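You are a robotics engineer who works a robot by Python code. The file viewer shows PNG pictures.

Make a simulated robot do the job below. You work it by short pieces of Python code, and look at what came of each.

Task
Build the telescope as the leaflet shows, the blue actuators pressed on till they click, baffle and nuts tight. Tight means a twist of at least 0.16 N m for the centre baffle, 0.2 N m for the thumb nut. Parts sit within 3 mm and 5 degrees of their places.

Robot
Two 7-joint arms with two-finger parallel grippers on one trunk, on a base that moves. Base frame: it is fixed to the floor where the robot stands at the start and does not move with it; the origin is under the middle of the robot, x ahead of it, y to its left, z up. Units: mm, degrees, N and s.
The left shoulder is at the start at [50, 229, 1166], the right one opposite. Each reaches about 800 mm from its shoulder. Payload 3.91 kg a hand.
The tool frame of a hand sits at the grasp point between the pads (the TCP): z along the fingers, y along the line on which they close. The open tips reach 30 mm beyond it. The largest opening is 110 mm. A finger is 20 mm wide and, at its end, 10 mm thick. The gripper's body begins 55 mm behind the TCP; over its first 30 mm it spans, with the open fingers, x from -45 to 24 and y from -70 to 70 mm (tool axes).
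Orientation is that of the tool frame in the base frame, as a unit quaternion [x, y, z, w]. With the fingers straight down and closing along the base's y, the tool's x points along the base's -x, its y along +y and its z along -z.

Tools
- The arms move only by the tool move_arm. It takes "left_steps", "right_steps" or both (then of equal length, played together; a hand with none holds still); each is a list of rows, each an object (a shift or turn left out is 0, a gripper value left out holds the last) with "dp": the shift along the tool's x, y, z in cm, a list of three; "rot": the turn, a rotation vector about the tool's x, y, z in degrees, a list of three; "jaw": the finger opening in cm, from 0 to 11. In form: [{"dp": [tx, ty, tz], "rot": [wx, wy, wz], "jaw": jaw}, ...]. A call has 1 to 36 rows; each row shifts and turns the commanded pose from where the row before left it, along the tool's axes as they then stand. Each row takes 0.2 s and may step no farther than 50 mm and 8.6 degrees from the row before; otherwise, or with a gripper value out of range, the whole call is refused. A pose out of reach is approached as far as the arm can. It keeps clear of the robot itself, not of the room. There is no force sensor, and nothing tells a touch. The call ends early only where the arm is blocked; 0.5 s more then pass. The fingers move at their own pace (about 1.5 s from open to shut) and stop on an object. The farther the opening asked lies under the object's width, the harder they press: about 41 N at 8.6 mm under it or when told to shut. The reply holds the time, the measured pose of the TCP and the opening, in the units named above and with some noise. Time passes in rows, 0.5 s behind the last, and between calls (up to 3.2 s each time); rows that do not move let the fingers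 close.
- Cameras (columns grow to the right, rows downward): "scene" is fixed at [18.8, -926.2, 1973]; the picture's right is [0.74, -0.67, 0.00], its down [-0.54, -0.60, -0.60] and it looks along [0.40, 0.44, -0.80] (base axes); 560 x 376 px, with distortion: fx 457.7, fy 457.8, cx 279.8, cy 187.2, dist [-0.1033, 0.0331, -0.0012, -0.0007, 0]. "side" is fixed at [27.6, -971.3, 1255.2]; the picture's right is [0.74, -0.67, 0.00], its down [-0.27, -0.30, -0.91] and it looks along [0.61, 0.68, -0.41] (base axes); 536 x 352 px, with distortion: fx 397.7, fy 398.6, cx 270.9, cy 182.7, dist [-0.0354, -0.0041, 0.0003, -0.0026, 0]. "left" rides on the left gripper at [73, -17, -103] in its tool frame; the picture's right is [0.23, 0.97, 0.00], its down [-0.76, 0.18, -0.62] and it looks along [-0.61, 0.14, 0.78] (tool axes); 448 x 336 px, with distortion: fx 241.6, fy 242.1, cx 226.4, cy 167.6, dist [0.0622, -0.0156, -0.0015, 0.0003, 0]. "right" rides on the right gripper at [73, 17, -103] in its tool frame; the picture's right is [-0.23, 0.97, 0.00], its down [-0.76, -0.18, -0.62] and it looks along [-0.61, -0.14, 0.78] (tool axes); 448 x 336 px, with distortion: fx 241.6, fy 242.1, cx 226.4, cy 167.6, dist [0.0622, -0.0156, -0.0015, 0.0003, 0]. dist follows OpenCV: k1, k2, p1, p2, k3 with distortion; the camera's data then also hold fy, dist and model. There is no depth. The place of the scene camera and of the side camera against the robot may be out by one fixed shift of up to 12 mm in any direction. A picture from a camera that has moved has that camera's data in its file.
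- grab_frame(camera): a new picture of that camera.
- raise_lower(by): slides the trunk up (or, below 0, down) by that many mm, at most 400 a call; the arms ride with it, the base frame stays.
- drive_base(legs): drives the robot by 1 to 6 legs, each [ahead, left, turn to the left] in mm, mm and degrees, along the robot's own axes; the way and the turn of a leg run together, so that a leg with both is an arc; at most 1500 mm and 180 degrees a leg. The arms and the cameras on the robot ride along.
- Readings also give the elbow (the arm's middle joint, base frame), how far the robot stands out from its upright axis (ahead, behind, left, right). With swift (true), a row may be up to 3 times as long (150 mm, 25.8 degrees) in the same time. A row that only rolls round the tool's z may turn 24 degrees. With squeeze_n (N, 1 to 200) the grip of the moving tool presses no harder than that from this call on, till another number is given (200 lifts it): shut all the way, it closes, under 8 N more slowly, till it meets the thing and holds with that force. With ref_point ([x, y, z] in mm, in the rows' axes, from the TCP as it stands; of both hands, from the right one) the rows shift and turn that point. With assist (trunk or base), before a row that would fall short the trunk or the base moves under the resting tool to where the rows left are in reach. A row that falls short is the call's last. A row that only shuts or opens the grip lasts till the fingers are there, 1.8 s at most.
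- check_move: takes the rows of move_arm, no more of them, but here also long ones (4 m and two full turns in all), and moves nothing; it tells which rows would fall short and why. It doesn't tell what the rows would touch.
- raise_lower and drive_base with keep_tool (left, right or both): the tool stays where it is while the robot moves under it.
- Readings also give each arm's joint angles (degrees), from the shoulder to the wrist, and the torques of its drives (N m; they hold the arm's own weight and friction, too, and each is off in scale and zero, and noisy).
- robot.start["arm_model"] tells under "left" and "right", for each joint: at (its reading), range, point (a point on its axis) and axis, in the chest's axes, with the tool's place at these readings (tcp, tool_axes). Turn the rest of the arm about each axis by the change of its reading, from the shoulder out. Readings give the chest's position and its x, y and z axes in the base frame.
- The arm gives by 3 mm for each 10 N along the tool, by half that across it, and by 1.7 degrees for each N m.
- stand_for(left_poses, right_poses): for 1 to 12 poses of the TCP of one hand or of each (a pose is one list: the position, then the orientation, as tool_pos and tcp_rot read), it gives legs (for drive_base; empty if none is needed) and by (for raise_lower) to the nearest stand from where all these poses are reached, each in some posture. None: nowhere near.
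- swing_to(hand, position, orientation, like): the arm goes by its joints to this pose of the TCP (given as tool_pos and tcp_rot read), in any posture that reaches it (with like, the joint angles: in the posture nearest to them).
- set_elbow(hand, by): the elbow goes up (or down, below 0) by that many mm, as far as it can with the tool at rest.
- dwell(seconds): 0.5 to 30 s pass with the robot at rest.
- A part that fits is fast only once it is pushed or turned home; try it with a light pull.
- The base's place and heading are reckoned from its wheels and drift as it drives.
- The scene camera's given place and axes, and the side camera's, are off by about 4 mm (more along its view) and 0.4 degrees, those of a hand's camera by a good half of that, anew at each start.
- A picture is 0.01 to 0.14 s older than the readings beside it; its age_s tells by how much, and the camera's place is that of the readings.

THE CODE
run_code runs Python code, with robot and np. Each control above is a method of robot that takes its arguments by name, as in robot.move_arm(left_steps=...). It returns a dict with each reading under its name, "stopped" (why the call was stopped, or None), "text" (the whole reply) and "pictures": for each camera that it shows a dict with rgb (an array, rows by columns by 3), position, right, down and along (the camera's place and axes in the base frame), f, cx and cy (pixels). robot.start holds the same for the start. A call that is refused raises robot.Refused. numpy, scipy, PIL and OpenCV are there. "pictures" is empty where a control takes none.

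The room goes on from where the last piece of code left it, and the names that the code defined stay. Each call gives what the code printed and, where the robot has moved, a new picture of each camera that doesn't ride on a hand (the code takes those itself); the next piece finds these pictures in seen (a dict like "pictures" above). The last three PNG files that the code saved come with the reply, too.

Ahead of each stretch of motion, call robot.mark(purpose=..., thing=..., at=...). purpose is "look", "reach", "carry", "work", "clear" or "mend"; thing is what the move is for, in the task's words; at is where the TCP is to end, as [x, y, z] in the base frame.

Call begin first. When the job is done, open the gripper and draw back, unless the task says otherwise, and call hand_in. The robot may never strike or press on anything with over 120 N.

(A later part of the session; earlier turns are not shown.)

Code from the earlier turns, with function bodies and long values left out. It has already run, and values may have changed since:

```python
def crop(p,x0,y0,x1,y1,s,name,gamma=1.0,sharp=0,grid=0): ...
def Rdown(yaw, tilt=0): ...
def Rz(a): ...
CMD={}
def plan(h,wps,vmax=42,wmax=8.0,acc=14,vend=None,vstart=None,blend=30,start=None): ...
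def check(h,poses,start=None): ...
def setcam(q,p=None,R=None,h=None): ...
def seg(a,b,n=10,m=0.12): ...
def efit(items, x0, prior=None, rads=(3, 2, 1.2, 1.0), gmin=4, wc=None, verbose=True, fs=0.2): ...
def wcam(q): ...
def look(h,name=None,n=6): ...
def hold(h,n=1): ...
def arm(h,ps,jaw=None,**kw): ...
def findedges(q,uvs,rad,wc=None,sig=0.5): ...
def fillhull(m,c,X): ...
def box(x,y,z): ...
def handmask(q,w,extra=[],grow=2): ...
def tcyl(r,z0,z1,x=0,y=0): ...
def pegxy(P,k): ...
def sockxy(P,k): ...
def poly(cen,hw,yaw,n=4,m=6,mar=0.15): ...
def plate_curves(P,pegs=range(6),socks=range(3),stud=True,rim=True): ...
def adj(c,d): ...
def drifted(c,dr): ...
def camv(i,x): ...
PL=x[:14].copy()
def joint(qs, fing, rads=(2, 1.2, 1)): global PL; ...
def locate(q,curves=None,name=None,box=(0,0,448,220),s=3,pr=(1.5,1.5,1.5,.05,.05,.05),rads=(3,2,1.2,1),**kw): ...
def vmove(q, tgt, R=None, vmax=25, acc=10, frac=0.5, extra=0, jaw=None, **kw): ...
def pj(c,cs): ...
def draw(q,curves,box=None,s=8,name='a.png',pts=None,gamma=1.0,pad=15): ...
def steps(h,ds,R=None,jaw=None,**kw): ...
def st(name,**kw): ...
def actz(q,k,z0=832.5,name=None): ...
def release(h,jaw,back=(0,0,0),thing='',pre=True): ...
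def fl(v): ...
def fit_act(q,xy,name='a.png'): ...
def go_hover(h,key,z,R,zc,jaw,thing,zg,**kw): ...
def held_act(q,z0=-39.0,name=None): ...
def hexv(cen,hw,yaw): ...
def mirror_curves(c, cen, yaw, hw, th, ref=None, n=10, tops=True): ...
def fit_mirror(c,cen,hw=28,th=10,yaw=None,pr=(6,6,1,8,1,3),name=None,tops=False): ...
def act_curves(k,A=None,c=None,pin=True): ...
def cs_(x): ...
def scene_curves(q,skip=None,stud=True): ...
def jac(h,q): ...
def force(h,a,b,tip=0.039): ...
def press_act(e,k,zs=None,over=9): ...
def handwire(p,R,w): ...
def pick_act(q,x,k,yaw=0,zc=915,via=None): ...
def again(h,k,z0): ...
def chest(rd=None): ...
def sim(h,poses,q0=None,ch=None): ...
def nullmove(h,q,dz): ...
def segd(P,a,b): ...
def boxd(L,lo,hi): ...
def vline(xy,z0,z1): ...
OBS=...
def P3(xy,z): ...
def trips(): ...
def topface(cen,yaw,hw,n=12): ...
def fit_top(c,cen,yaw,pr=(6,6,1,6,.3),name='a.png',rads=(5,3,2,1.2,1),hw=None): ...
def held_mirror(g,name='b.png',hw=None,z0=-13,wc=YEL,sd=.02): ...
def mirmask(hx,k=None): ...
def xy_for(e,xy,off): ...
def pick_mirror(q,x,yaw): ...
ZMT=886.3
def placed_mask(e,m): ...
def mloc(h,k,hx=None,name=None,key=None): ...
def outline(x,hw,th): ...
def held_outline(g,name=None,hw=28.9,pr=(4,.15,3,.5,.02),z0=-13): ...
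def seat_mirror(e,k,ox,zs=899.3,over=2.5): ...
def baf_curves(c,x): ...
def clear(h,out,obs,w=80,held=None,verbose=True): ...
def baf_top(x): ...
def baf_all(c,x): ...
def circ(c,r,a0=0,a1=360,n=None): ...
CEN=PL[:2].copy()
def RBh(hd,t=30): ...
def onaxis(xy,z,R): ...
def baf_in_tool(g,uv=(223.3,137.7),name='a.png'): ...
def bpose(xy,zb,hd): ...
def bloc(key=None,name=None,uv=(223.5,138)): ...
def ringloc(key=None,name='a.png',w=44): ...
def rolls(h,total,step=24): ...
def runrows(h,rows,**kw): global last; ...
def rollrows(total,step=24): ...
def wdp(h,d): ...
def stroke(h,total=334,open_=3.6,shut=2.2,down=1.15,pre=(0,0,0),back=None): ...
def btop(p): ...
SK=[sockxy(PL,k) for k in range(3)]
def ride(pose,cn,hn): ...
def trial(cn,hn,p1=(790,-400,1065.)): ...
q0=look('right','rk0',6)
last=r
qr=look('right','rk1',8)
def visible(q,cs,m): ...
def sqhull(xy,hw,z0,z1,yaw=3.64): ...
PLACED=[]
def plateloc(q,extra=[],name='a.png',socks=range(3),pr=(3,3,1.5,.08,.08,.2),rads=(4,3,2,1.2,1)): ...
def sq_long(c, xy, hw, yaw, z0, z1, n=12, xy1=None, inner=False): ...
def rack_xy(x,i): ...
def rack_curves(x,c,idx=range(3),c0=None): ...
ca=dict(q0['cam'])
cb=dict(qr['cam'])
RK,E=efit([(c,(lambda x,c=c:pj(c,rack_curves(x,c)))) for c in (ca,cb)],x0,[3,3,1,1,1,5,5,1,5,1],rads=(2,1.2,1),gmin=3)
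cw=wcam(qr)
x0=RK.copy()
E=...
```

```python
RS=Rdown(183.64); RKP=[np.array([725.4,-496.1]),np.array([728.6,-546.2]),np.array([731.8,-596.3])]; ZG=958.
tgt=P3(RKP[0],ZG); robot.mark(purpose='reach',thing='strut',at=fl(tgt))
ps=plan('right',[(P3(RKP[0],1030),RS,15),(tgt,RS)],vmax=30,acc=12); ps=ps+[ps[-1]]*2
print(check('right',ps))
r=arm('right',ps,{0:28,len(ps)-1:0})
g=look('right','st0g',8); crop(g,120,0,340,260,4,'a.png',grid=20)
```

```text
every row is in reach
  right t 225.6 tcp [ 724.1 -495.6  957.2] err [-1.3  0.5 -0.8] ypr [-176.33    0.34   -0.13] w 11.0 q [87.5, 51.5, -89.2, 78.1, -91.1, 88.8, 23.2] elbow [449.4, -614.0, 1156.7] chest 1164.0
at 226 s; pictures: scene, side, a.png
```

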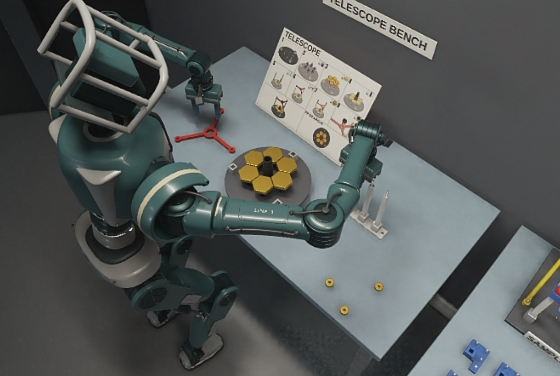

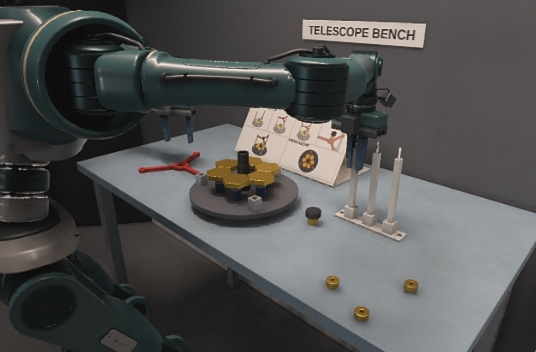

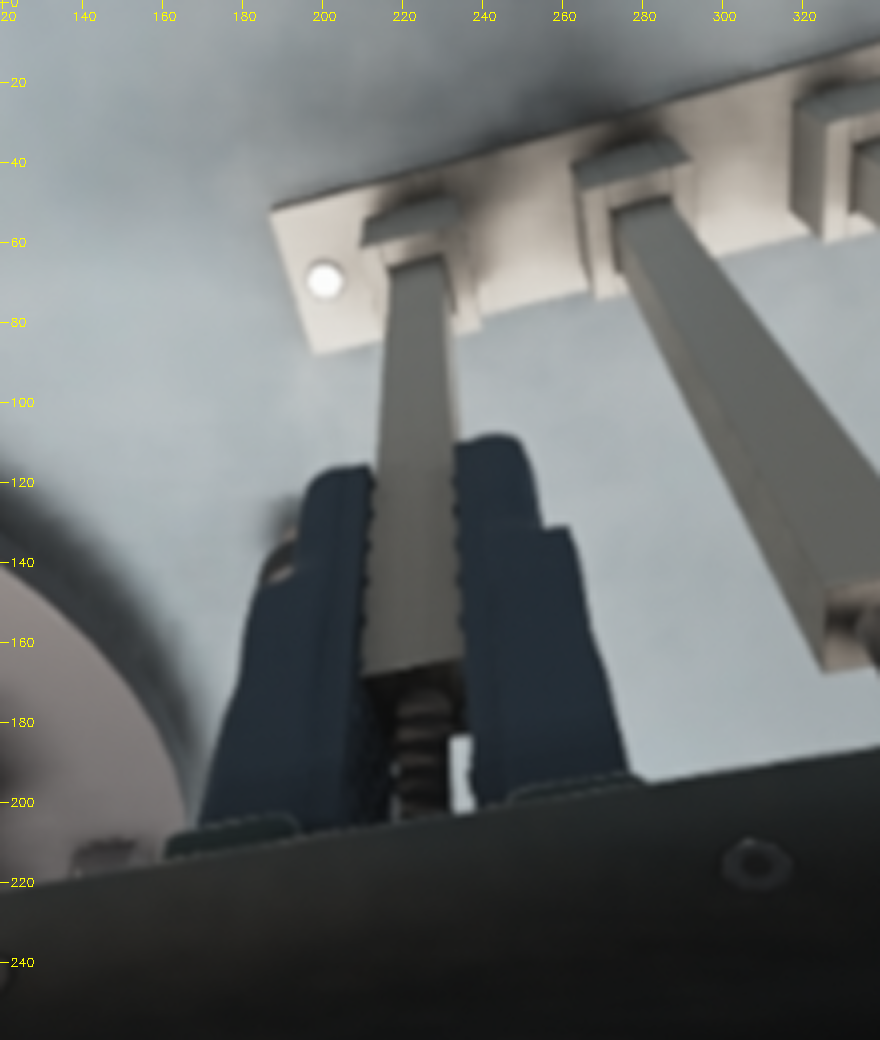

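```python
RK=np.array([728.4,-546.6,3.64,50.4,6.,974.7,998.7,1.9,829.7,11.8])
def rackloc(q,idx,held=None,name='a.png'):
    cw=wcam(q); m=handmask(q,q['w']+1,[tcyl(9,-45,125)] if held is not None else []); q['mask']=m
    cs=rack_curves(RK,cw,idx)
    for i in range(3):
        if i not in idx: cs+=poly(P3(rack_xy(RK,i),RK[8]),RK[9],RK[2],m=5)
    return locate(q,cs,name=name,pr=(2,2,2,.08,.08,.1),rads=(4,3,2,1.2,1),box=(150,0,448,220),s=4)
rackloc(g,[1,2],0)
def held_curves(x,c,bottom=True,L=170.):
    # z-up TCP frame; x: top x,y ; bottom x,y ; shoulder height ; yaw
    hw=6.; Rr=Rz(x[5])[:2,:2]; t=x[:2]; b=x[2:4]; zs=x[4]
    def P(u,v,s): return np.r_[(t*(1-s)+b*s)+Rr@np.array([u,v]),zs-L*s]
    s0=(zs+36)/L; s1=0.97 if bottom else 0.8
    cs=[seg(P(-hw,hw,s0),P(-hw,hw,s1),16,0.01),seg(P(hw,-hw,s0),P(hw,-hw,s1),16,0.01),seg(P(-hw,-hw,s0),P(-hw,-hw,s1),16,0.01),seg(P(-hw,-hw,0),P(-hw,hw,0),8,0.15)]
    if bottom: cs.append(seg(P(-hw,-hw,1),P(-hw,hw,1),7,0.2))
    return cs
c=setcam(g,np.zeros(3),Rdown(0)); c['mask']=None
loc=lambda X:Rdown(0)@g['vR'].T@(X-g['vp'])
x0=np.r_[loc(P3(rack_xy(RK,0),974.7))[:2],loc(P3(rack_xy(RK,0),804.7))[:2],loc(P3(rack_xy(RK,0),974.7))[2],0]; print('expected',x0)
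x,E=efit([(c,lambda x:pj(c,held_curves(x,c,False)))],x0,[1,1,1,1,.3,.3],rads=(3,2,1),gmin=2); draw(c,held_curves(x,c,False),(190,40,260,200),6,'b.png',E[0]); HS=x
```

```text
fit [-0.55 -1.95  0.4  -0.05  0.03 -0.06] sd [0.16 0.09 0.11 0.03 0.03 0.04] n 124 med 0.16
visual tcp [ 724.49 -496.52  957.03] [-176.5     0.27    0.06] cmd-visual [0.91 0.42 0.97]
expected [-0.64 -0.15 -1.44 -0.32 17.67  0.  ]
fit [-0.97  0.02 -1.79 -0.37 17.73 -0.01] sd [0.22 0.15 0.61 0.2  0.29 0.28] n 38 med 0.13
at 226 s; pictures: a.png, b.png
```

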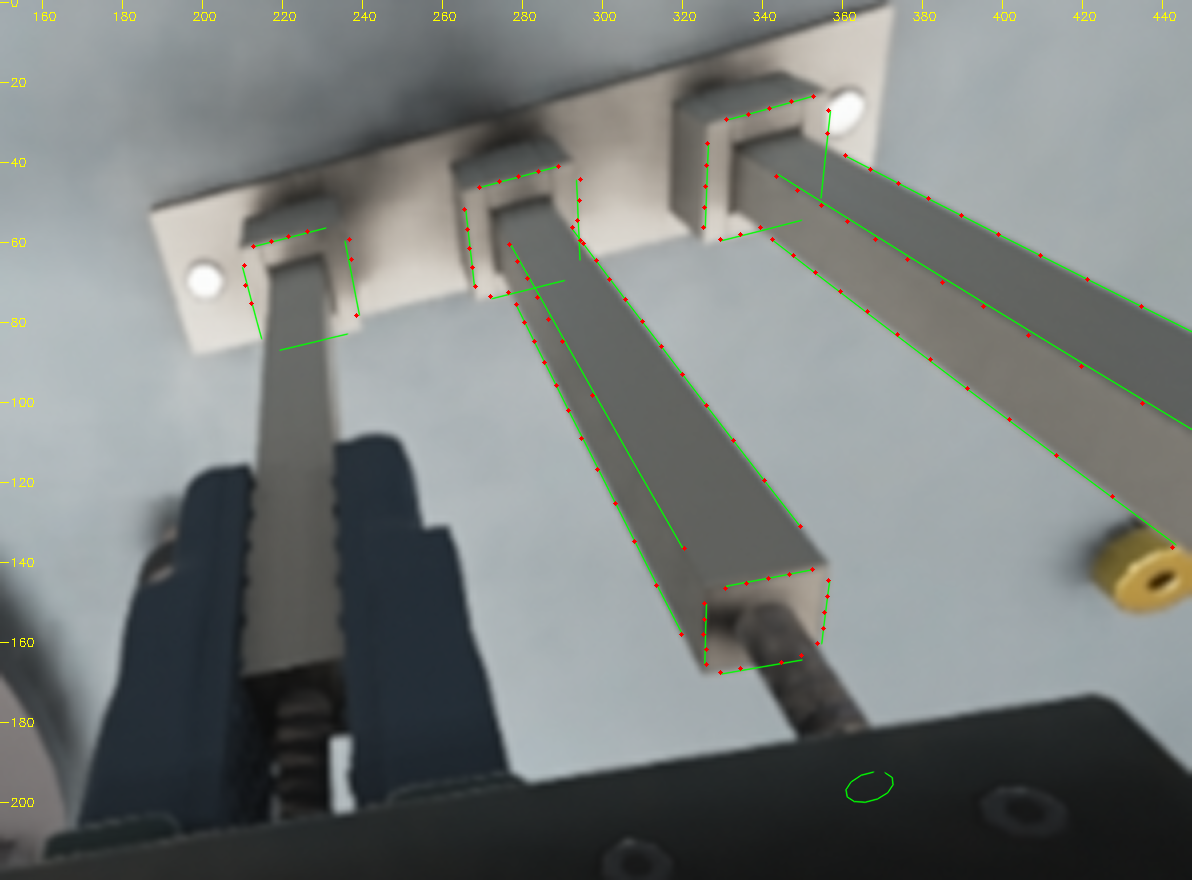

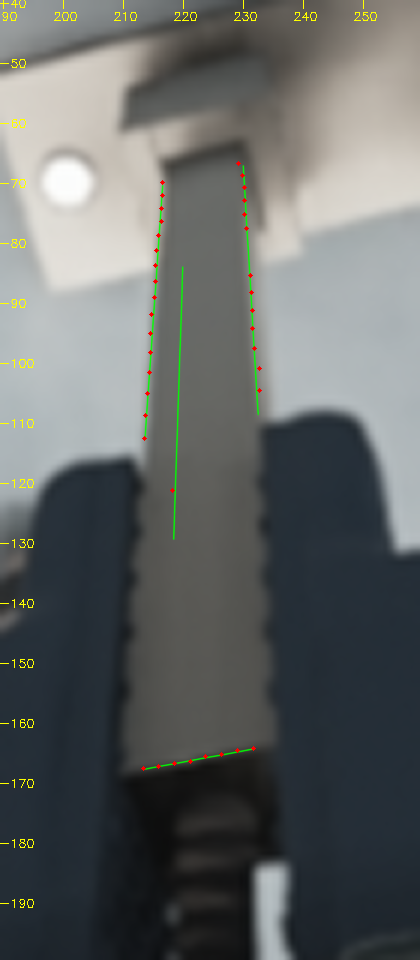

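```python
def held_curves(x,c,bottom=True,L=170.):
    hw=6.; Rr=Rz(x[5])[:2,:2]; t=x[:2]; b=x[2:4]; zs=x[4]
    def P(u,v,s): return np.r_[(t*(1-s)+b*s)+Rr@np.array([u,v]),zs-L*s]
    s0=(zs+36)/L; s1=0.97 if bottom else 0.8
    cs=[seg(P(hw,hw,s0+.15),P(hw,hw,s1),12,0.01),seg(P(-hw,hw,s0),P(-hw,hw,s1),16,0.01),seg(P(-hw,-hw,s0),P(-hw,-hw,s1),16,0.01),seg(P(-hw,-hw,0),P(-hw,hw,0),8,0.15)]
    if bottom: cs.append(seg(P(-hw,-hw,1),P(-hw,hw,1),7,0.2))
    return cs
k=1; tgt=P3(SK[k]-[0.6,0.0],1022.); robot.mark(purpose='carry',thing='strut',at=fl(P3(SK[k],986)))
p0=CMD['right'][0]
ps=plan('right',[(P3(p0[:2],1065),RS,55),(P3(CEN+[0,-25],1120),RS,50),(P3(tgt[:2],1105),RS,35),(tgt,RS)],vmax=42,acc=12,vend=4)
print(check('right',ps)); o=sim('right',ps)
ob2=dict(OBS); ob2['struts']=(np.vstack([vline(r_,810,999) for r_ in RKP[1:]]),7)
clear('right',o,ob2,w=12,held=((-7,-7,-42),(7,7,153)))
print(np.round([p for p,R in ps]))
```

```text
every row is in reach
{'struts': (17, 'body', 0), 'leaflet': (162, 'held', 0), 'baffle': (18, 'held', 9), 'mirrors': (12, 'held', 15)} joint margins [65. 41. 58. 32. 73. 11. 81.] end q [ 98.  18. -89. 112. -82.  91.  91.] elbow [ 538. -458. 1205.]
[[ 725. -496.  970.]
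 [ 725. -496.  993.]
 [ 725. -495. 1027.]
 [ 715. -478. 1062.]
 [ 696. -446. 1078.]
 [ 676. -411. 1086.]
 [ 656. -376. 1095.]
 [ 636. -342. 1104.]
 [ 616. -307. 1112.]
 [ 597. -271. 1116.]
 [ 577. -235. 1115.]
 [ 558. -200. 1110.]
 [ 541. -167. 1099.]
 [ 536. -158. 1070.]
 [ 536. -158. 1046.]
 [ 536. -158. 1030.]
 [ 536. -158. 1022.]]
at 226 s; pictures: scene, side
```

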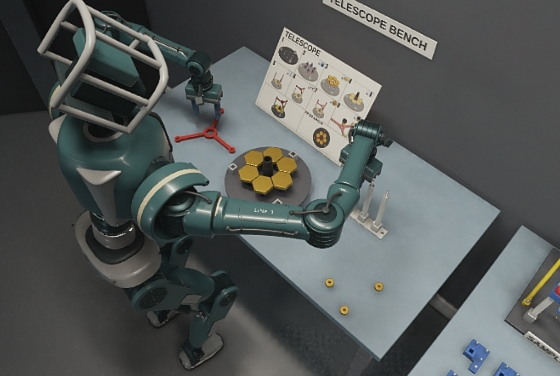

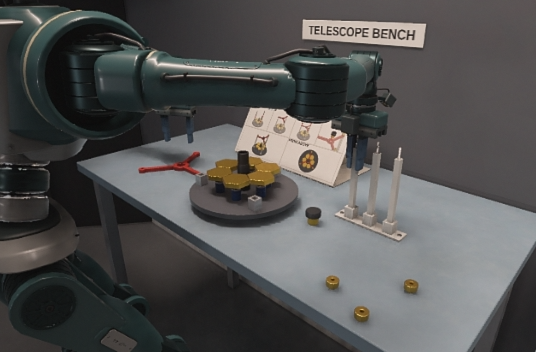

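```python
r=arm('right',ps)
def strutloc(k,key,HS):
    e=look('right',key,8)
    plateloc(e,[tcyl(10,-45,156)],name='a.png',pr=(2,2,2,.08,.08,.1),rads=(3,2,1.2,1))
    c=setcam(e,np.zeros(3),Rdown(0)); c['mask']=None
    x,E=efit([(c,lambda x:pj(c,held_curves(x,c)))],HS,[.5,.5,2,1,.3,.3],rads=(2,1.2,1),gmin=2)
    Wd=lambda X:e['vp']+(e['vR']@Rdown(0)@np.asarray(X).T).T
    foot=Wd(np.r_[x[2:4],x[4]-170]); top=Wd(np.r_[x[:2],x[4]]); print('foot',foot,'top',top,'socket-foot',SK[k]-foot[:2],'socket-top',SK[k]-top[:2],'gap',foot[2]-860.9)
    cs=[Wd(u) for u in held_curves(x,c)]+plate_curves(PL,pegs=[],socks=[k],stud=False,rim=False)
    draw(e['cam'],cs,(195,45,255,105),14,'b.png'); crop(e,195,45,255,105,14,'c.png')
    e['foot']=foot; e['top']=top; e['hs']=x; return e
e=strutloc(1,'st0e',HS)
```

```text
right t 229.4 tcp [ 536.3 -155.7 1021.5] err [ 0.58  2.15 -0.5 ] ypr [-176.45    0.23   -0.12] w 11.0 q [98.3, 17.7, -89.1, 111.3, -81.1, 90.3, 90.4] elbow [536.5, -459.2, 1205.3] chest 1163.0 
fit [ 1.02 -1.22 -0.37 -0.08  0.11 -0.27] sd [0.18 0.19 0.17 0.04 0.04 0.04] n 153 med 0.17
visual tcp [ 537.46 -157.45 1021.07] [-176.62    0.28   -0.  ] cmd-visual [-1.74 -0.39  0.93]
fit [-0.94 -0.15 -1.49 -0.36 17.65  0.16] sd [0.2  0.13 0.16 0.09 0.26 0.24] n 58 med 0.15
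foot [ 538.19 -157.05  868.71] top [ 538.47 -157.25 1038.71] socket-foot [-1.87 -0.8 ] socket-top [-2.15 -0.6 ] gap 7.81129134648404
at 229 s; pictures: scene, side, a.png, b.png, c.png
```

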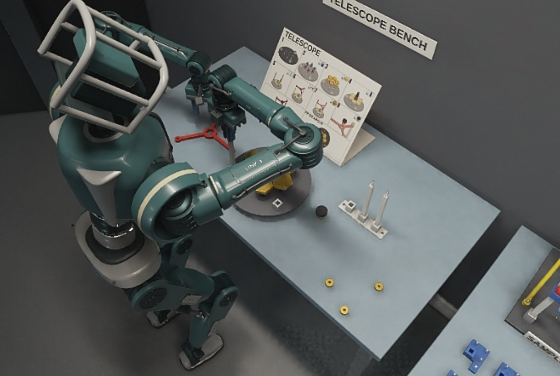

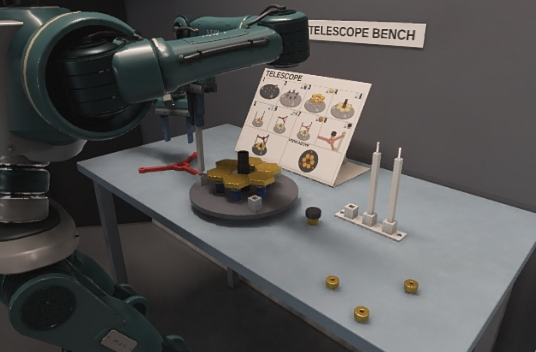

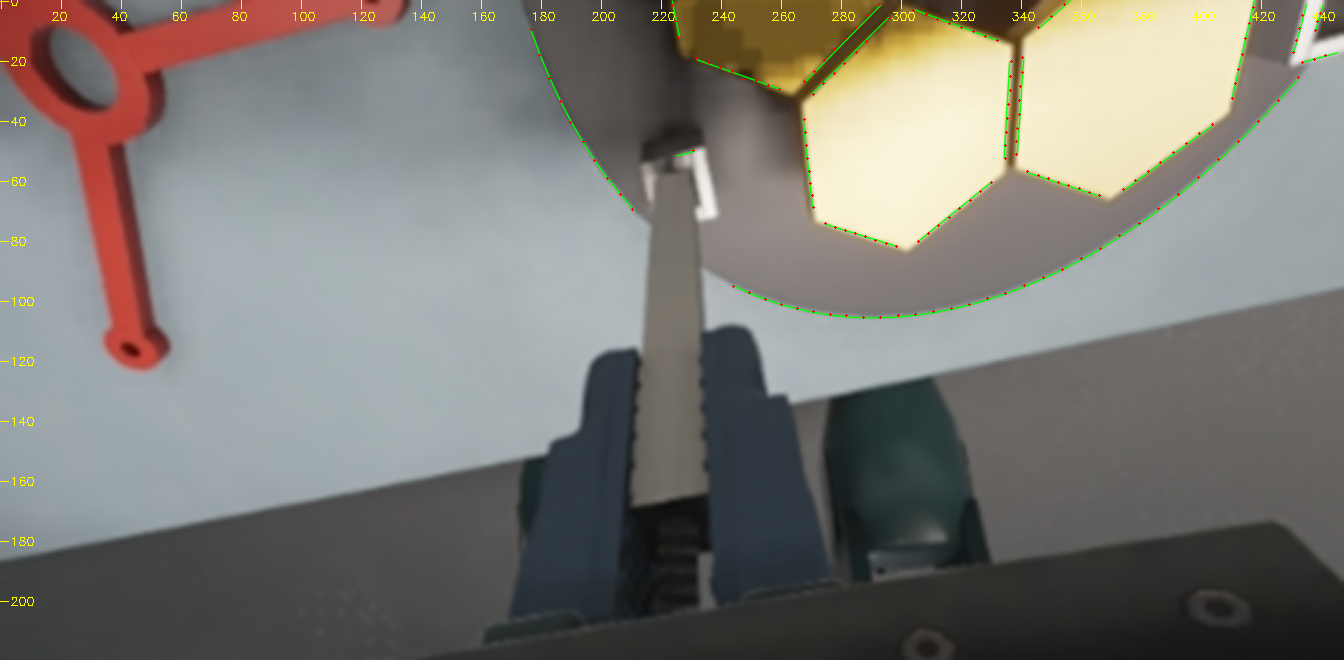

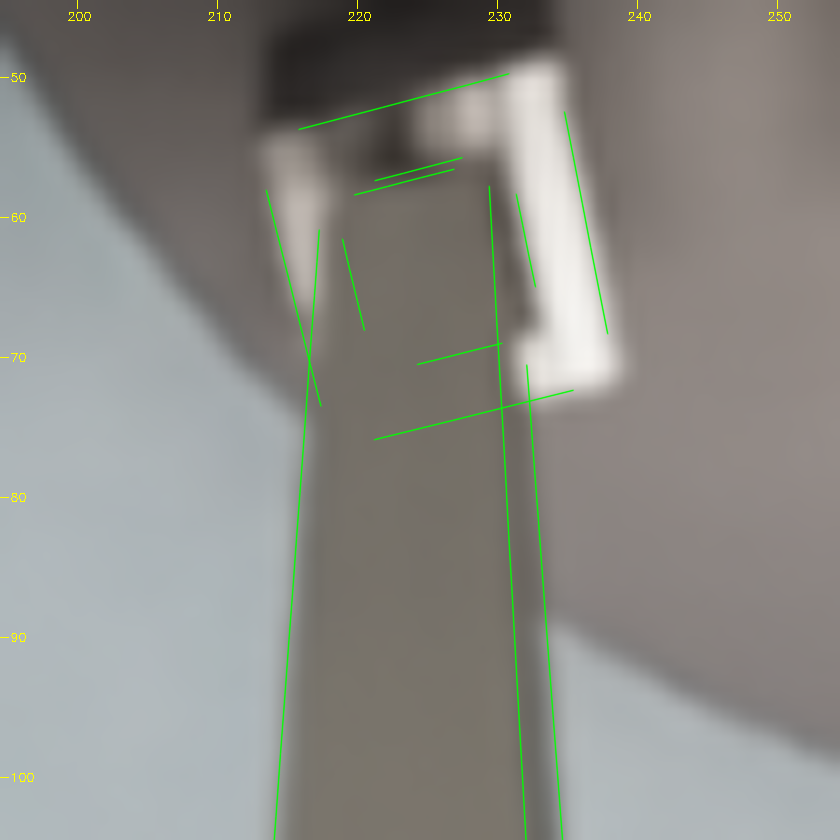

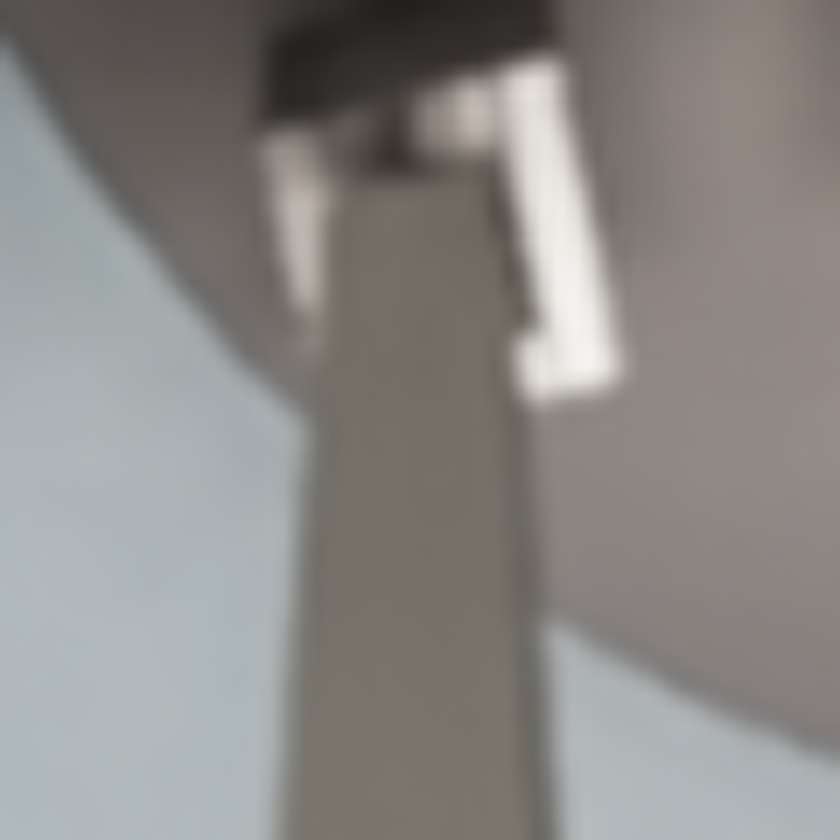

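```python
d=SK[1]-e['foot'][:2]; a0=dict(last)
r=steps('right',[np.r_[d*0.8,-2],np.r_[d*0.2,-3],(0,0,-3),(0,0,-3),(0,0,-4)])
print(force('right',a0,r,0.15))
e2=strutloc(1,'st0i',e['hs'])
```

```text
right t 230.8 tcp [ 534.2 -157.4 1005.9] err [ 0.35  1.25 -1.1 ] ypr [-176.33    0.23   -0.12] w 11.0 q [96.9, 17.9, -90.4, 112.2, -83.0, 89.0, 90.9] elbow [537.4, -456.5, 1200.1] chest 1163.0 
(array([-0.54, -0.41, -0.1 ]), array([-0.3 ,  0.37, -0.07,  0.72, -0.11, -0.09,  0.07]))
fit [ 1.3  -0.82  1.16 -0.19  0.11 -0.37] sd [0.17 0.2  0.16 0.04 0.04 0.04] n 139 med 0.15
visual tcp [ 535.71 -157.62 1006.52] [-176.74    0.34    0.06] cmd-visual [-1.85 -1.03  0.48]
fit [-0.93 -0.03 -0.98 -0.61 17.63  0.47] sd [0.2  0.13 0.1  0.1  0.25 0.24] n 58 med 0.13
foot [ 535.76 -157.18  854.14] top [ 536.74 -157.51 1024.14] socket-foot [ 0.56 -0.67] socket-top [-0.42 -0.34] gap -6.755562144985902
at 231 s; pictures: scene, side, a.png, b.png, c.png
```

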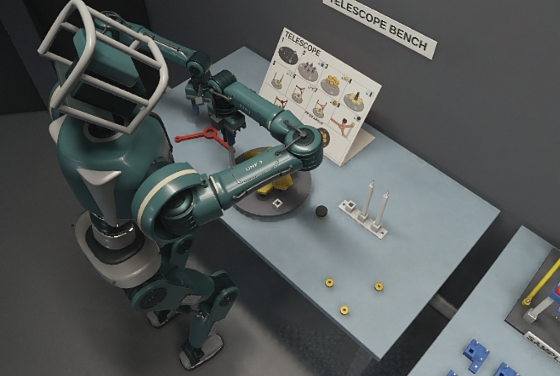

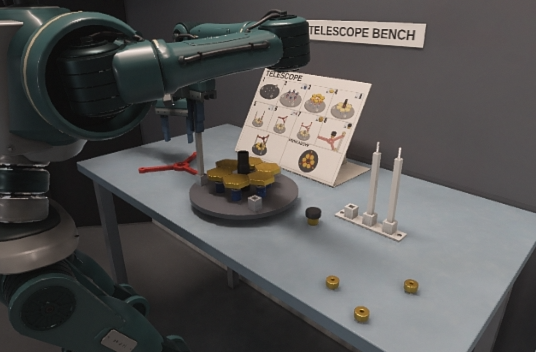

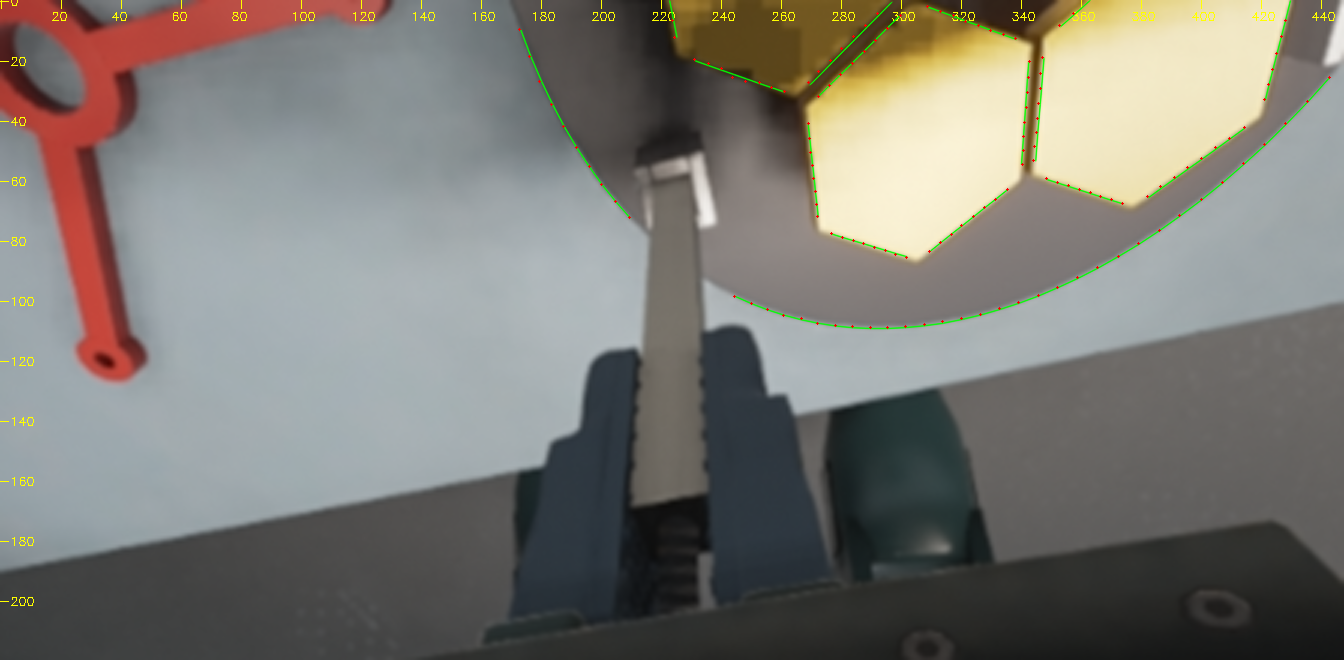

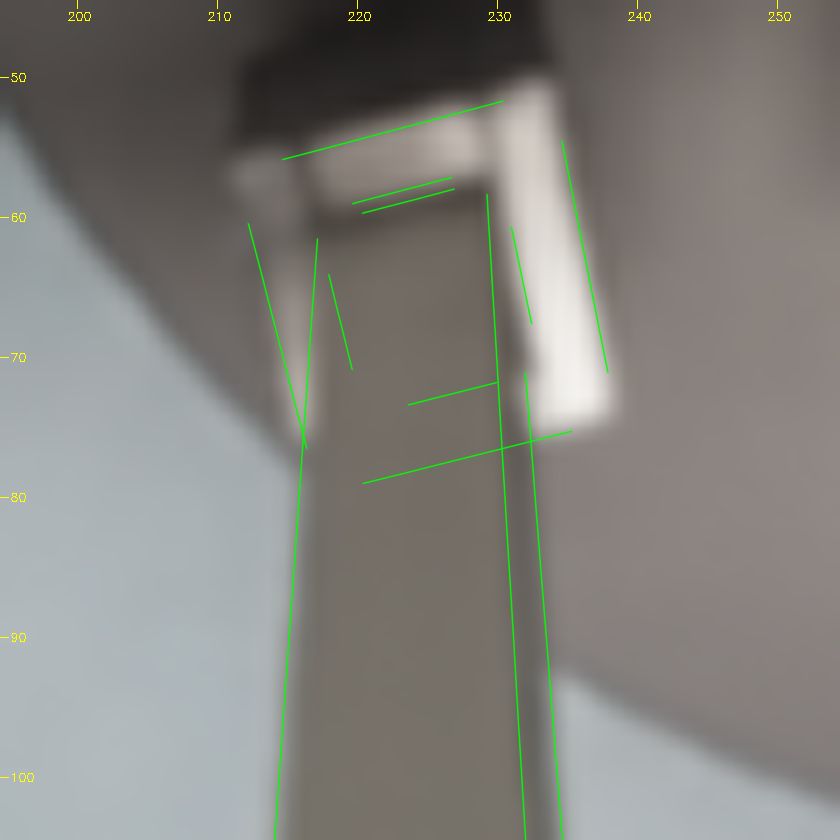

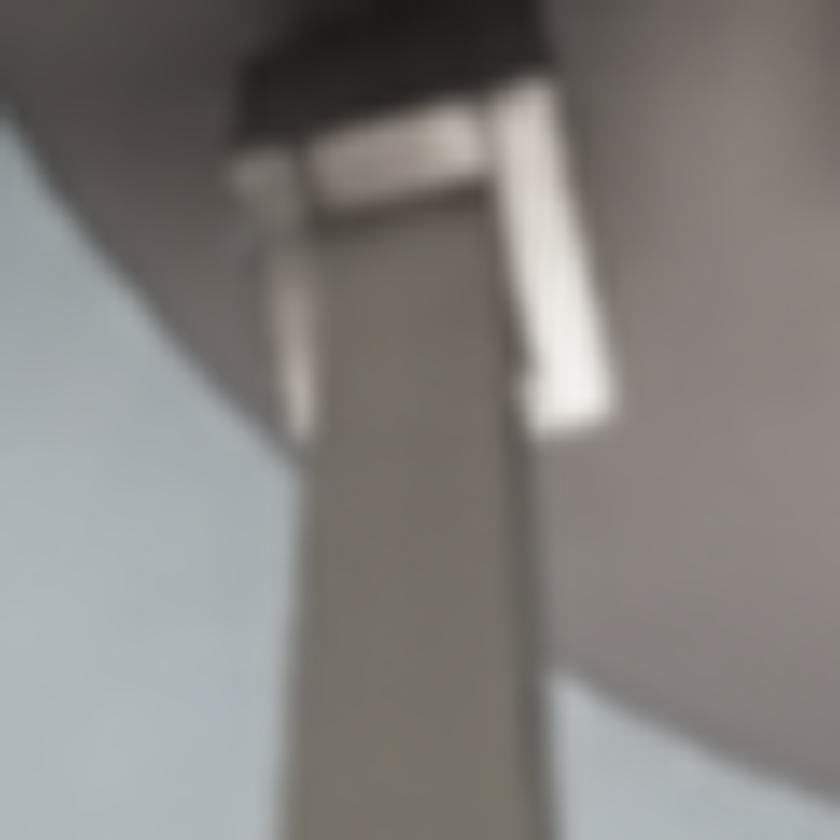

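```python
a0=dict(last)
r=steps('right',[(0,-0.3,-6),(0,0,-7),(0,0,-5),(0,0,-3),(0,0,-2)])
print(force('right',a0,r,0.15))
e3=strutloc(1,'st0s',e['hs'])
```

```text
right t 232.0 tcp [ 534.  -158.1  985.6] err [0.15 0.85 1.6 ] ypr [-176.33    0.34   -0.13] w 11.0 q [94.9, 17.9, -92.4, 112.6, -85.8, 87.3, 91.1] elbow [540.7, -456.4, 1188.8] chest 1163.1 
(array([ 0.9 , -0.33, -3.77]), array([-1.15,  0.58, -0.9 , -0.46, -0.06,  0.13, -0.09]))
fit [ 1.57 -0.64 -0.11 -0.18  0.09 -0.49] sd [0.16 0.18 0.15 0.04 0.04 0.05] n 137 med 0.19
visual tcp [ 535.77 -157.72  985.38] [-176.79    0.4     0.04] cmd-visual [-1.92 -1.23 -1.38]
fit [-0.99 -0.31  0.37 -0.58 17.7   0.34] sd [0.2  0.13 0.11 0.1  0.26 0.24] n 59 med 0.14
foot [ 534.32 -157.33  833.09] top [ 536.86 -157.33 1003.07] socket-foot [ 1.99 -0.52] socket-top [-0.54 -0.52] gap -27.81215848289378
at 232 s; pictures: scene, side, a.png, b.png, c.png
```

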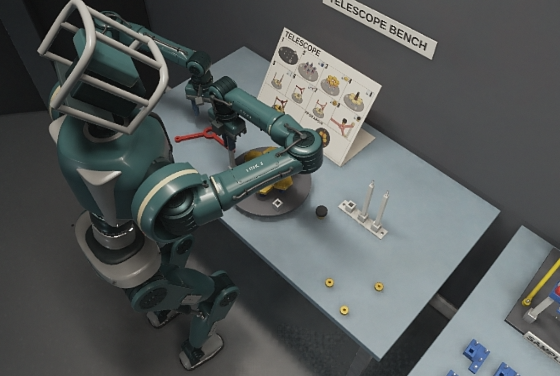

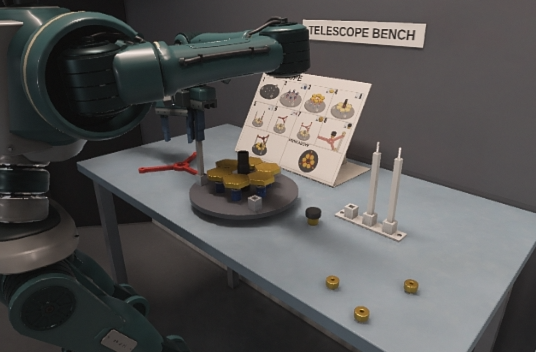

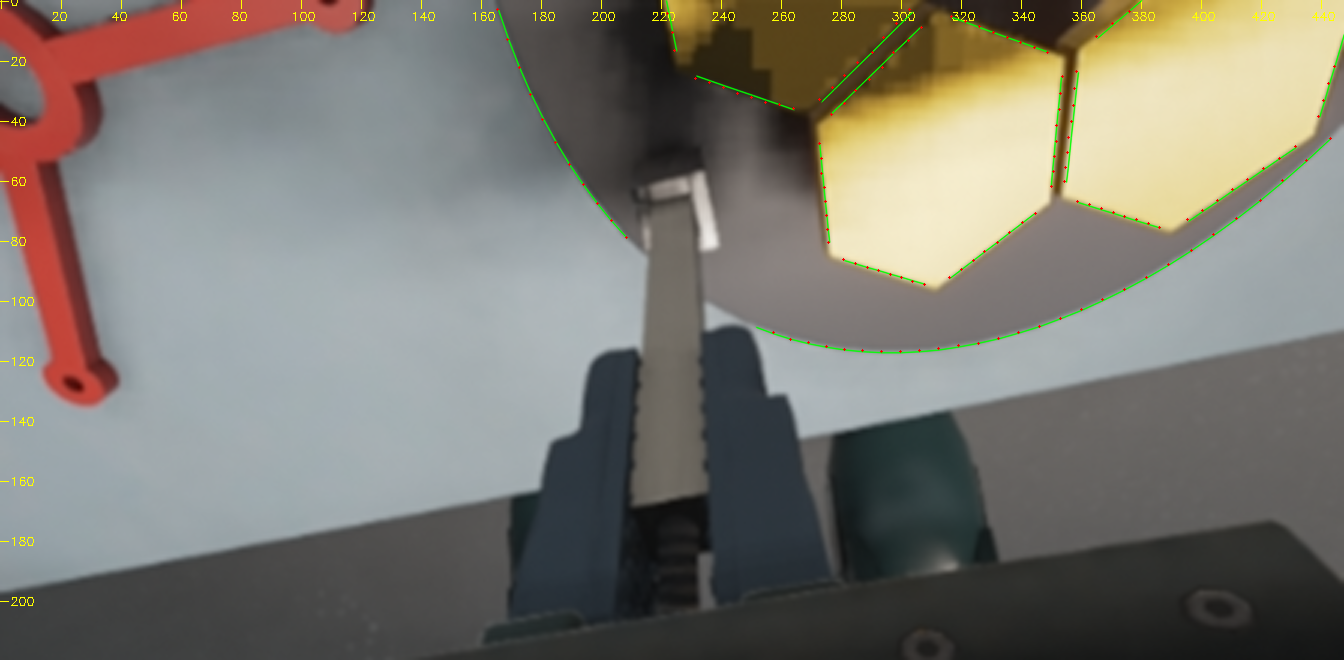

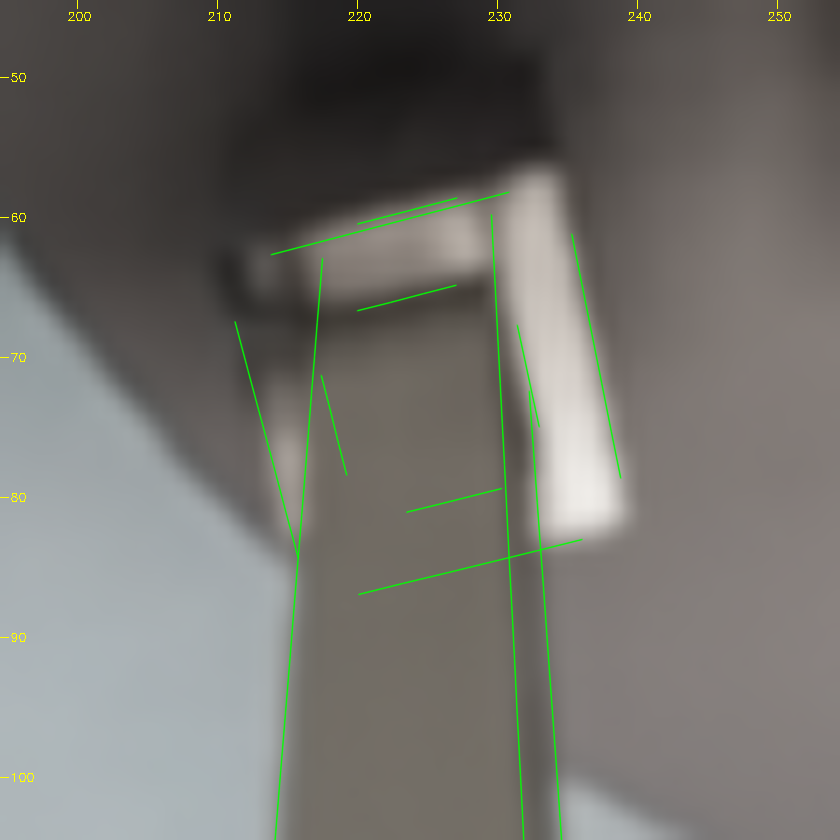

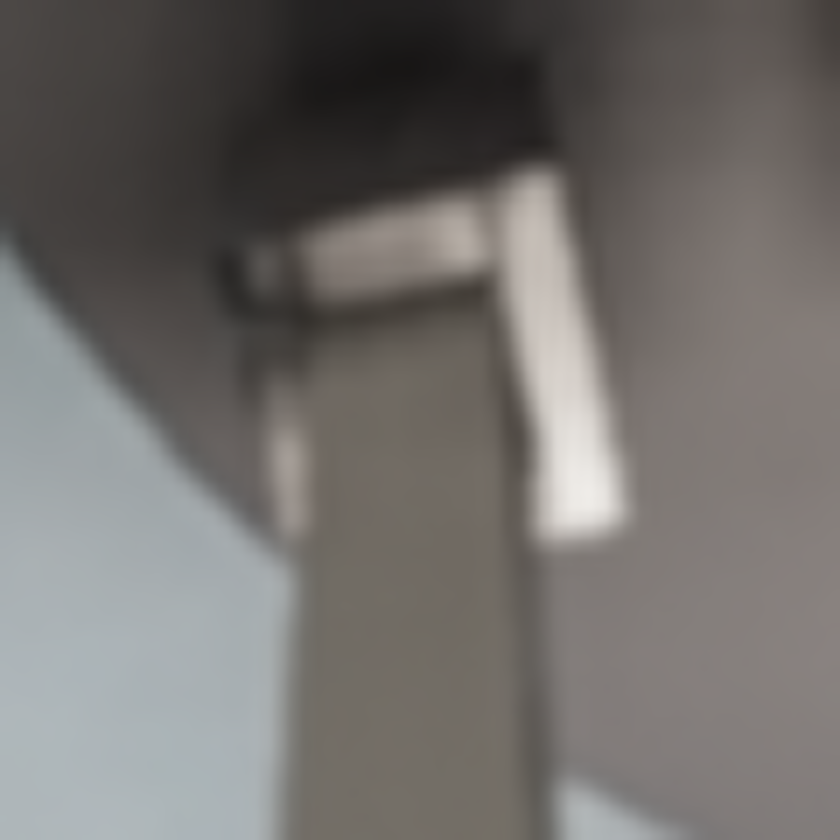

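```python
robot.mark(purpose='work',thing='strut',at=fl(CMD['right'][0]+[0,0,-4]))
r=steps('right',[(0,0,-4)]); print(force('right',a0,r,0.15))
e4=strutloc(1,'st0p',e['hs'])
```

```text
right t 232.5 tcp [ 534.7 -157.8  986. ] err [0.85 1.15 6.  ] ypr [-176.33    0.35    0.22] w 11.0 q [94.8, 17.6, -92.5, 112.1, -85.7, 87.5, 91.0] elbow [538.8, -458.0, 1191.6] chest 1163.0 
(array([  0.85,   1.13, -11.68]), array([-2.91, -0.78, -3.35, -0.23, -0.25, -0.26, -0.05]))
fit [ 1.39 -0.18 -0.24 -0.07  0.14 -0.42] sd [0.16 0.19 0.15 0.04 0.04 0.05] n 136 med 0.17
visual tcp [ 535.92 -157.23  985.33] [-176.83    0.43    0.22] cmd-visual [-2.07 -1.72 -5.33]
fit [-0.98 -0.04  0.47 -0.94 17.7   0.33] sd [0.2  0.13 0.11 0.11 0.25 0.23] n 58 med 0.12
foot [ 534.28 -156.96  833.03] top [ 537.03 -157.06 1003.02] socket-foot [ 2.04 -0.89] socket-top [-0.71 -0.79] gap -27.865844316882317
at 233 s; pictures: scene, side, a.png, b.png, c.png
```

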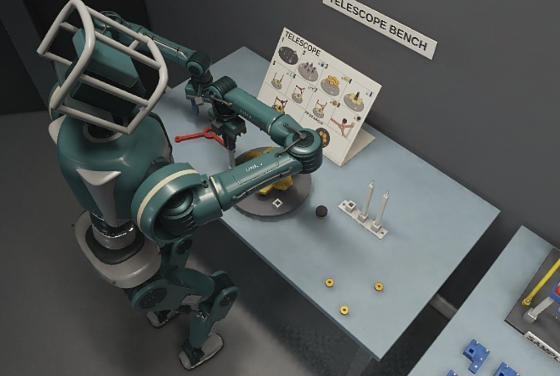

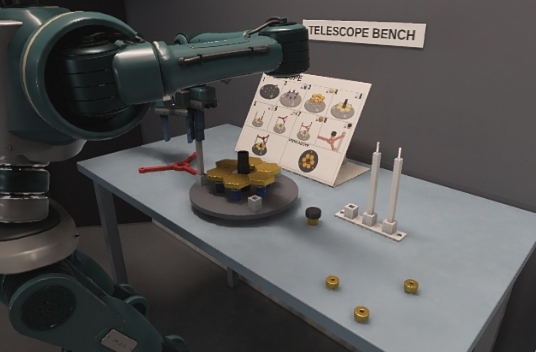

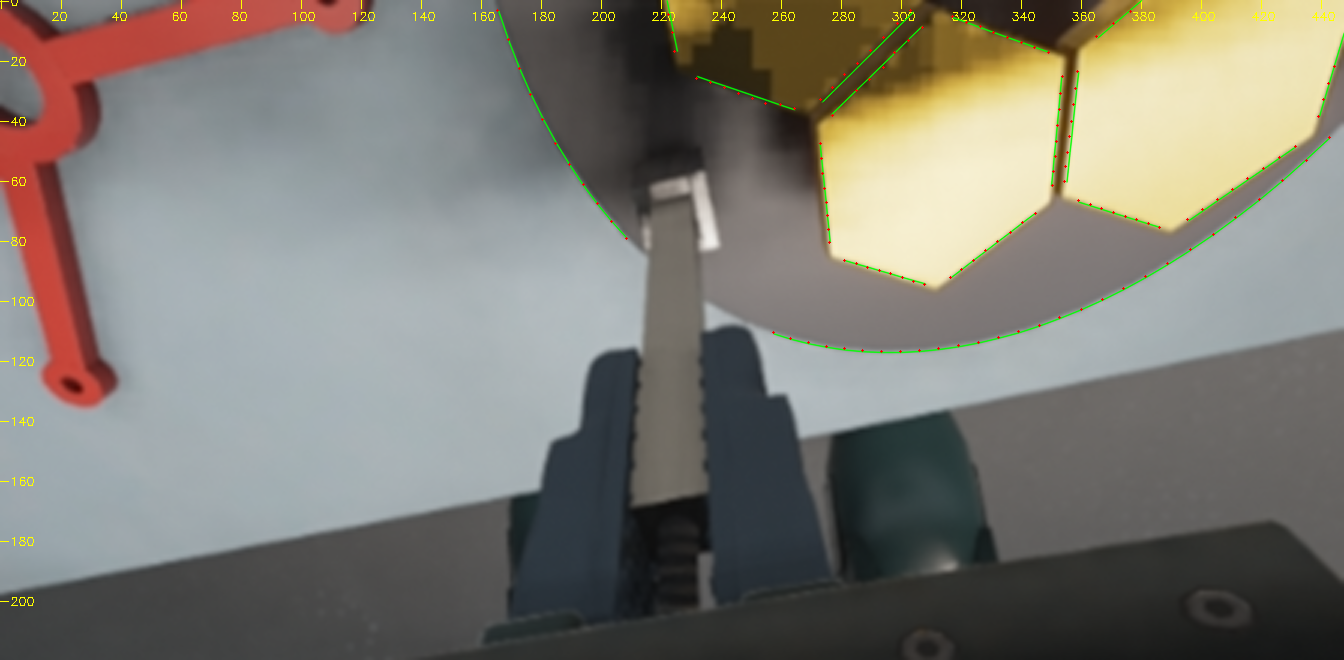

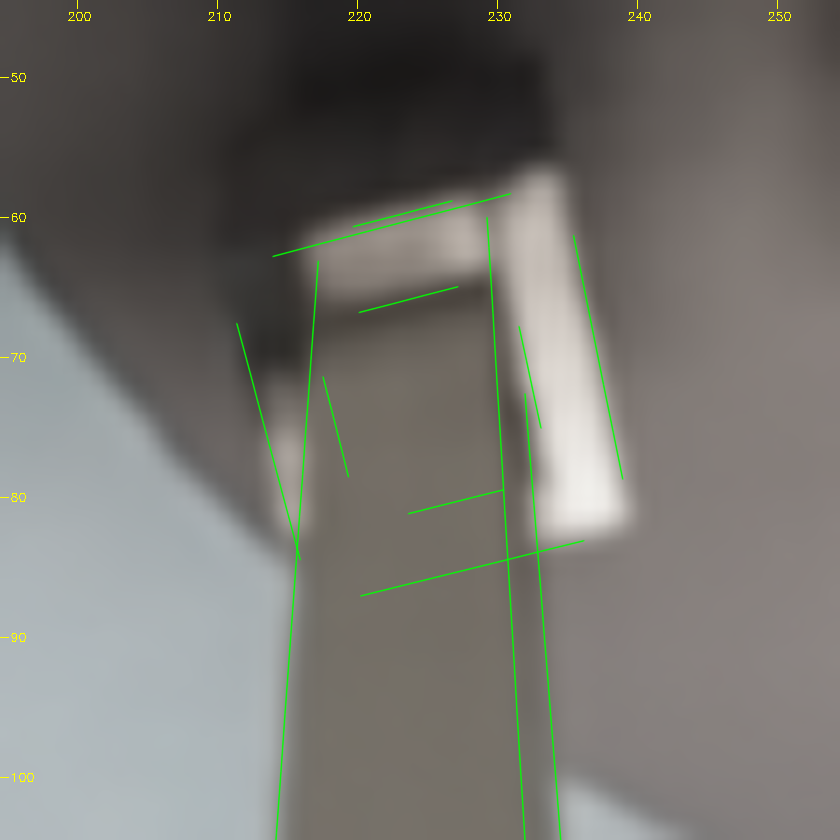

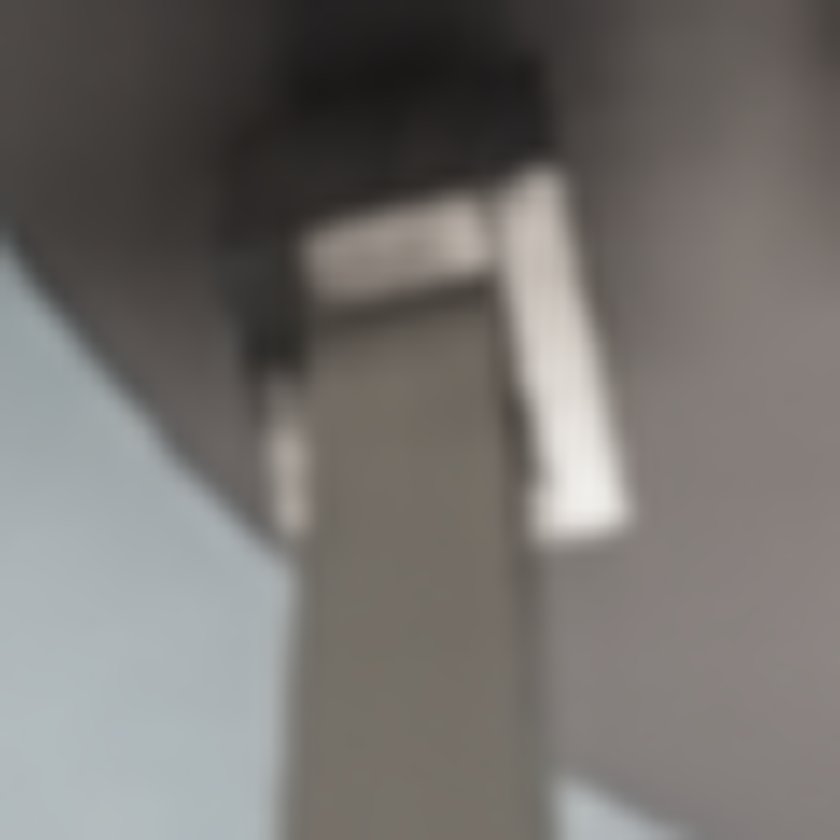

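```python
PLACED.append(1)
def fetch_strut(i):
    r=release('right',28,back=(0,0,5),thing='strut')
    tgt=P3(RKP[i],ZG); robot.mark(purpose='reach',thing='strut',at=fl(tgt)); p0=CMD['right'][0]
    ps=plan('right',[(P3(p0[:2],1092),RS,28),(P3(RKP[i],1075),RS,35),(tgt,RS)],vmax=44,acc=13); ps=ps+[ps[-1]]*2
    t=check('right',ps); o=sim('right',ps); ob2=dict(OBS)
    ob2['struts']=(np.vstack([vline(r_,810,975) for r_ in RKP[i:]]+[vline(SK[j],835,1003) for j in PLACED]),7)
    ob2['studs']=(np.vstack([vline(r_,975,999) for r_ in RKP[i:]]+[vline(SK[j],1003,1027) for j in PLACED]),3)
    print(t); res=clear('right',o,ob2,w=28)
    assert t=='every row is in reach' and min(v[0] for v in res.values())>=4
    r=arm('right',ps,{len(ps)-1:0})
    g=look('right','st%dg'%i,8)
    rackloc(g,list(range(i+1,3)),i)
    c=setcam(g,np.zeros(3),Rdown(0)); c['mask']=None
    loc=lambda X:Rdown(0)@g['vR'].T@(X-g['vp'])
    x0=np.r_[loc(P3(rack_xy(RK,i),974.7))[:2],loc(P3(rack_xy(RK,i),804.7))[:2],loc(P3(rack_xy(RK,i),974.7))[2],0]; print('expected',x0)
    x,E=efit([(c,lambda x:pj(c,held_curves(x,c,False)))],x0,[1,1,1,1,.3,.3],rads=(3,2,1),gmin=2); draw(c,held_curves(x,c,False),(190,40,260,200),6,'b.png',E[0])
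    return g,x
g,HS=fetch_strut(1)
```

```text
every row is in reach
{'struts': (6, 'fing', 0), 'leaflet': (212, 'fing', 17), 'baffle': (77, 'fing', 0), 'mirrors': (79, 'fing', 0), 'studs': (-3, 'body', 17)} joint margins [66. 41. 56. 31. 73. 12. 81.] end q [ 88.  54. -89.  72. -91.  89.  15.] elbow [ 438. -622. 1156.]
Traceback (most recent call last):
  File "code113", line 20, in <module>
    g,HS=fetch_strut(1)
         ~~~~~~~~~~~^^^
  File "code113", line 11, in fetch_strut
    assert t=='every row is in reach' and min(v[0] for v in res.values())>=4
           ^^^^^^^^^^^^^^^^^^^^^^^^^^^^^^^^^^^^^^^^^^^^^^^^^^^^^^^^^^^^^^^^^
AssertionError
at 234 s; pictures: scene, side
```

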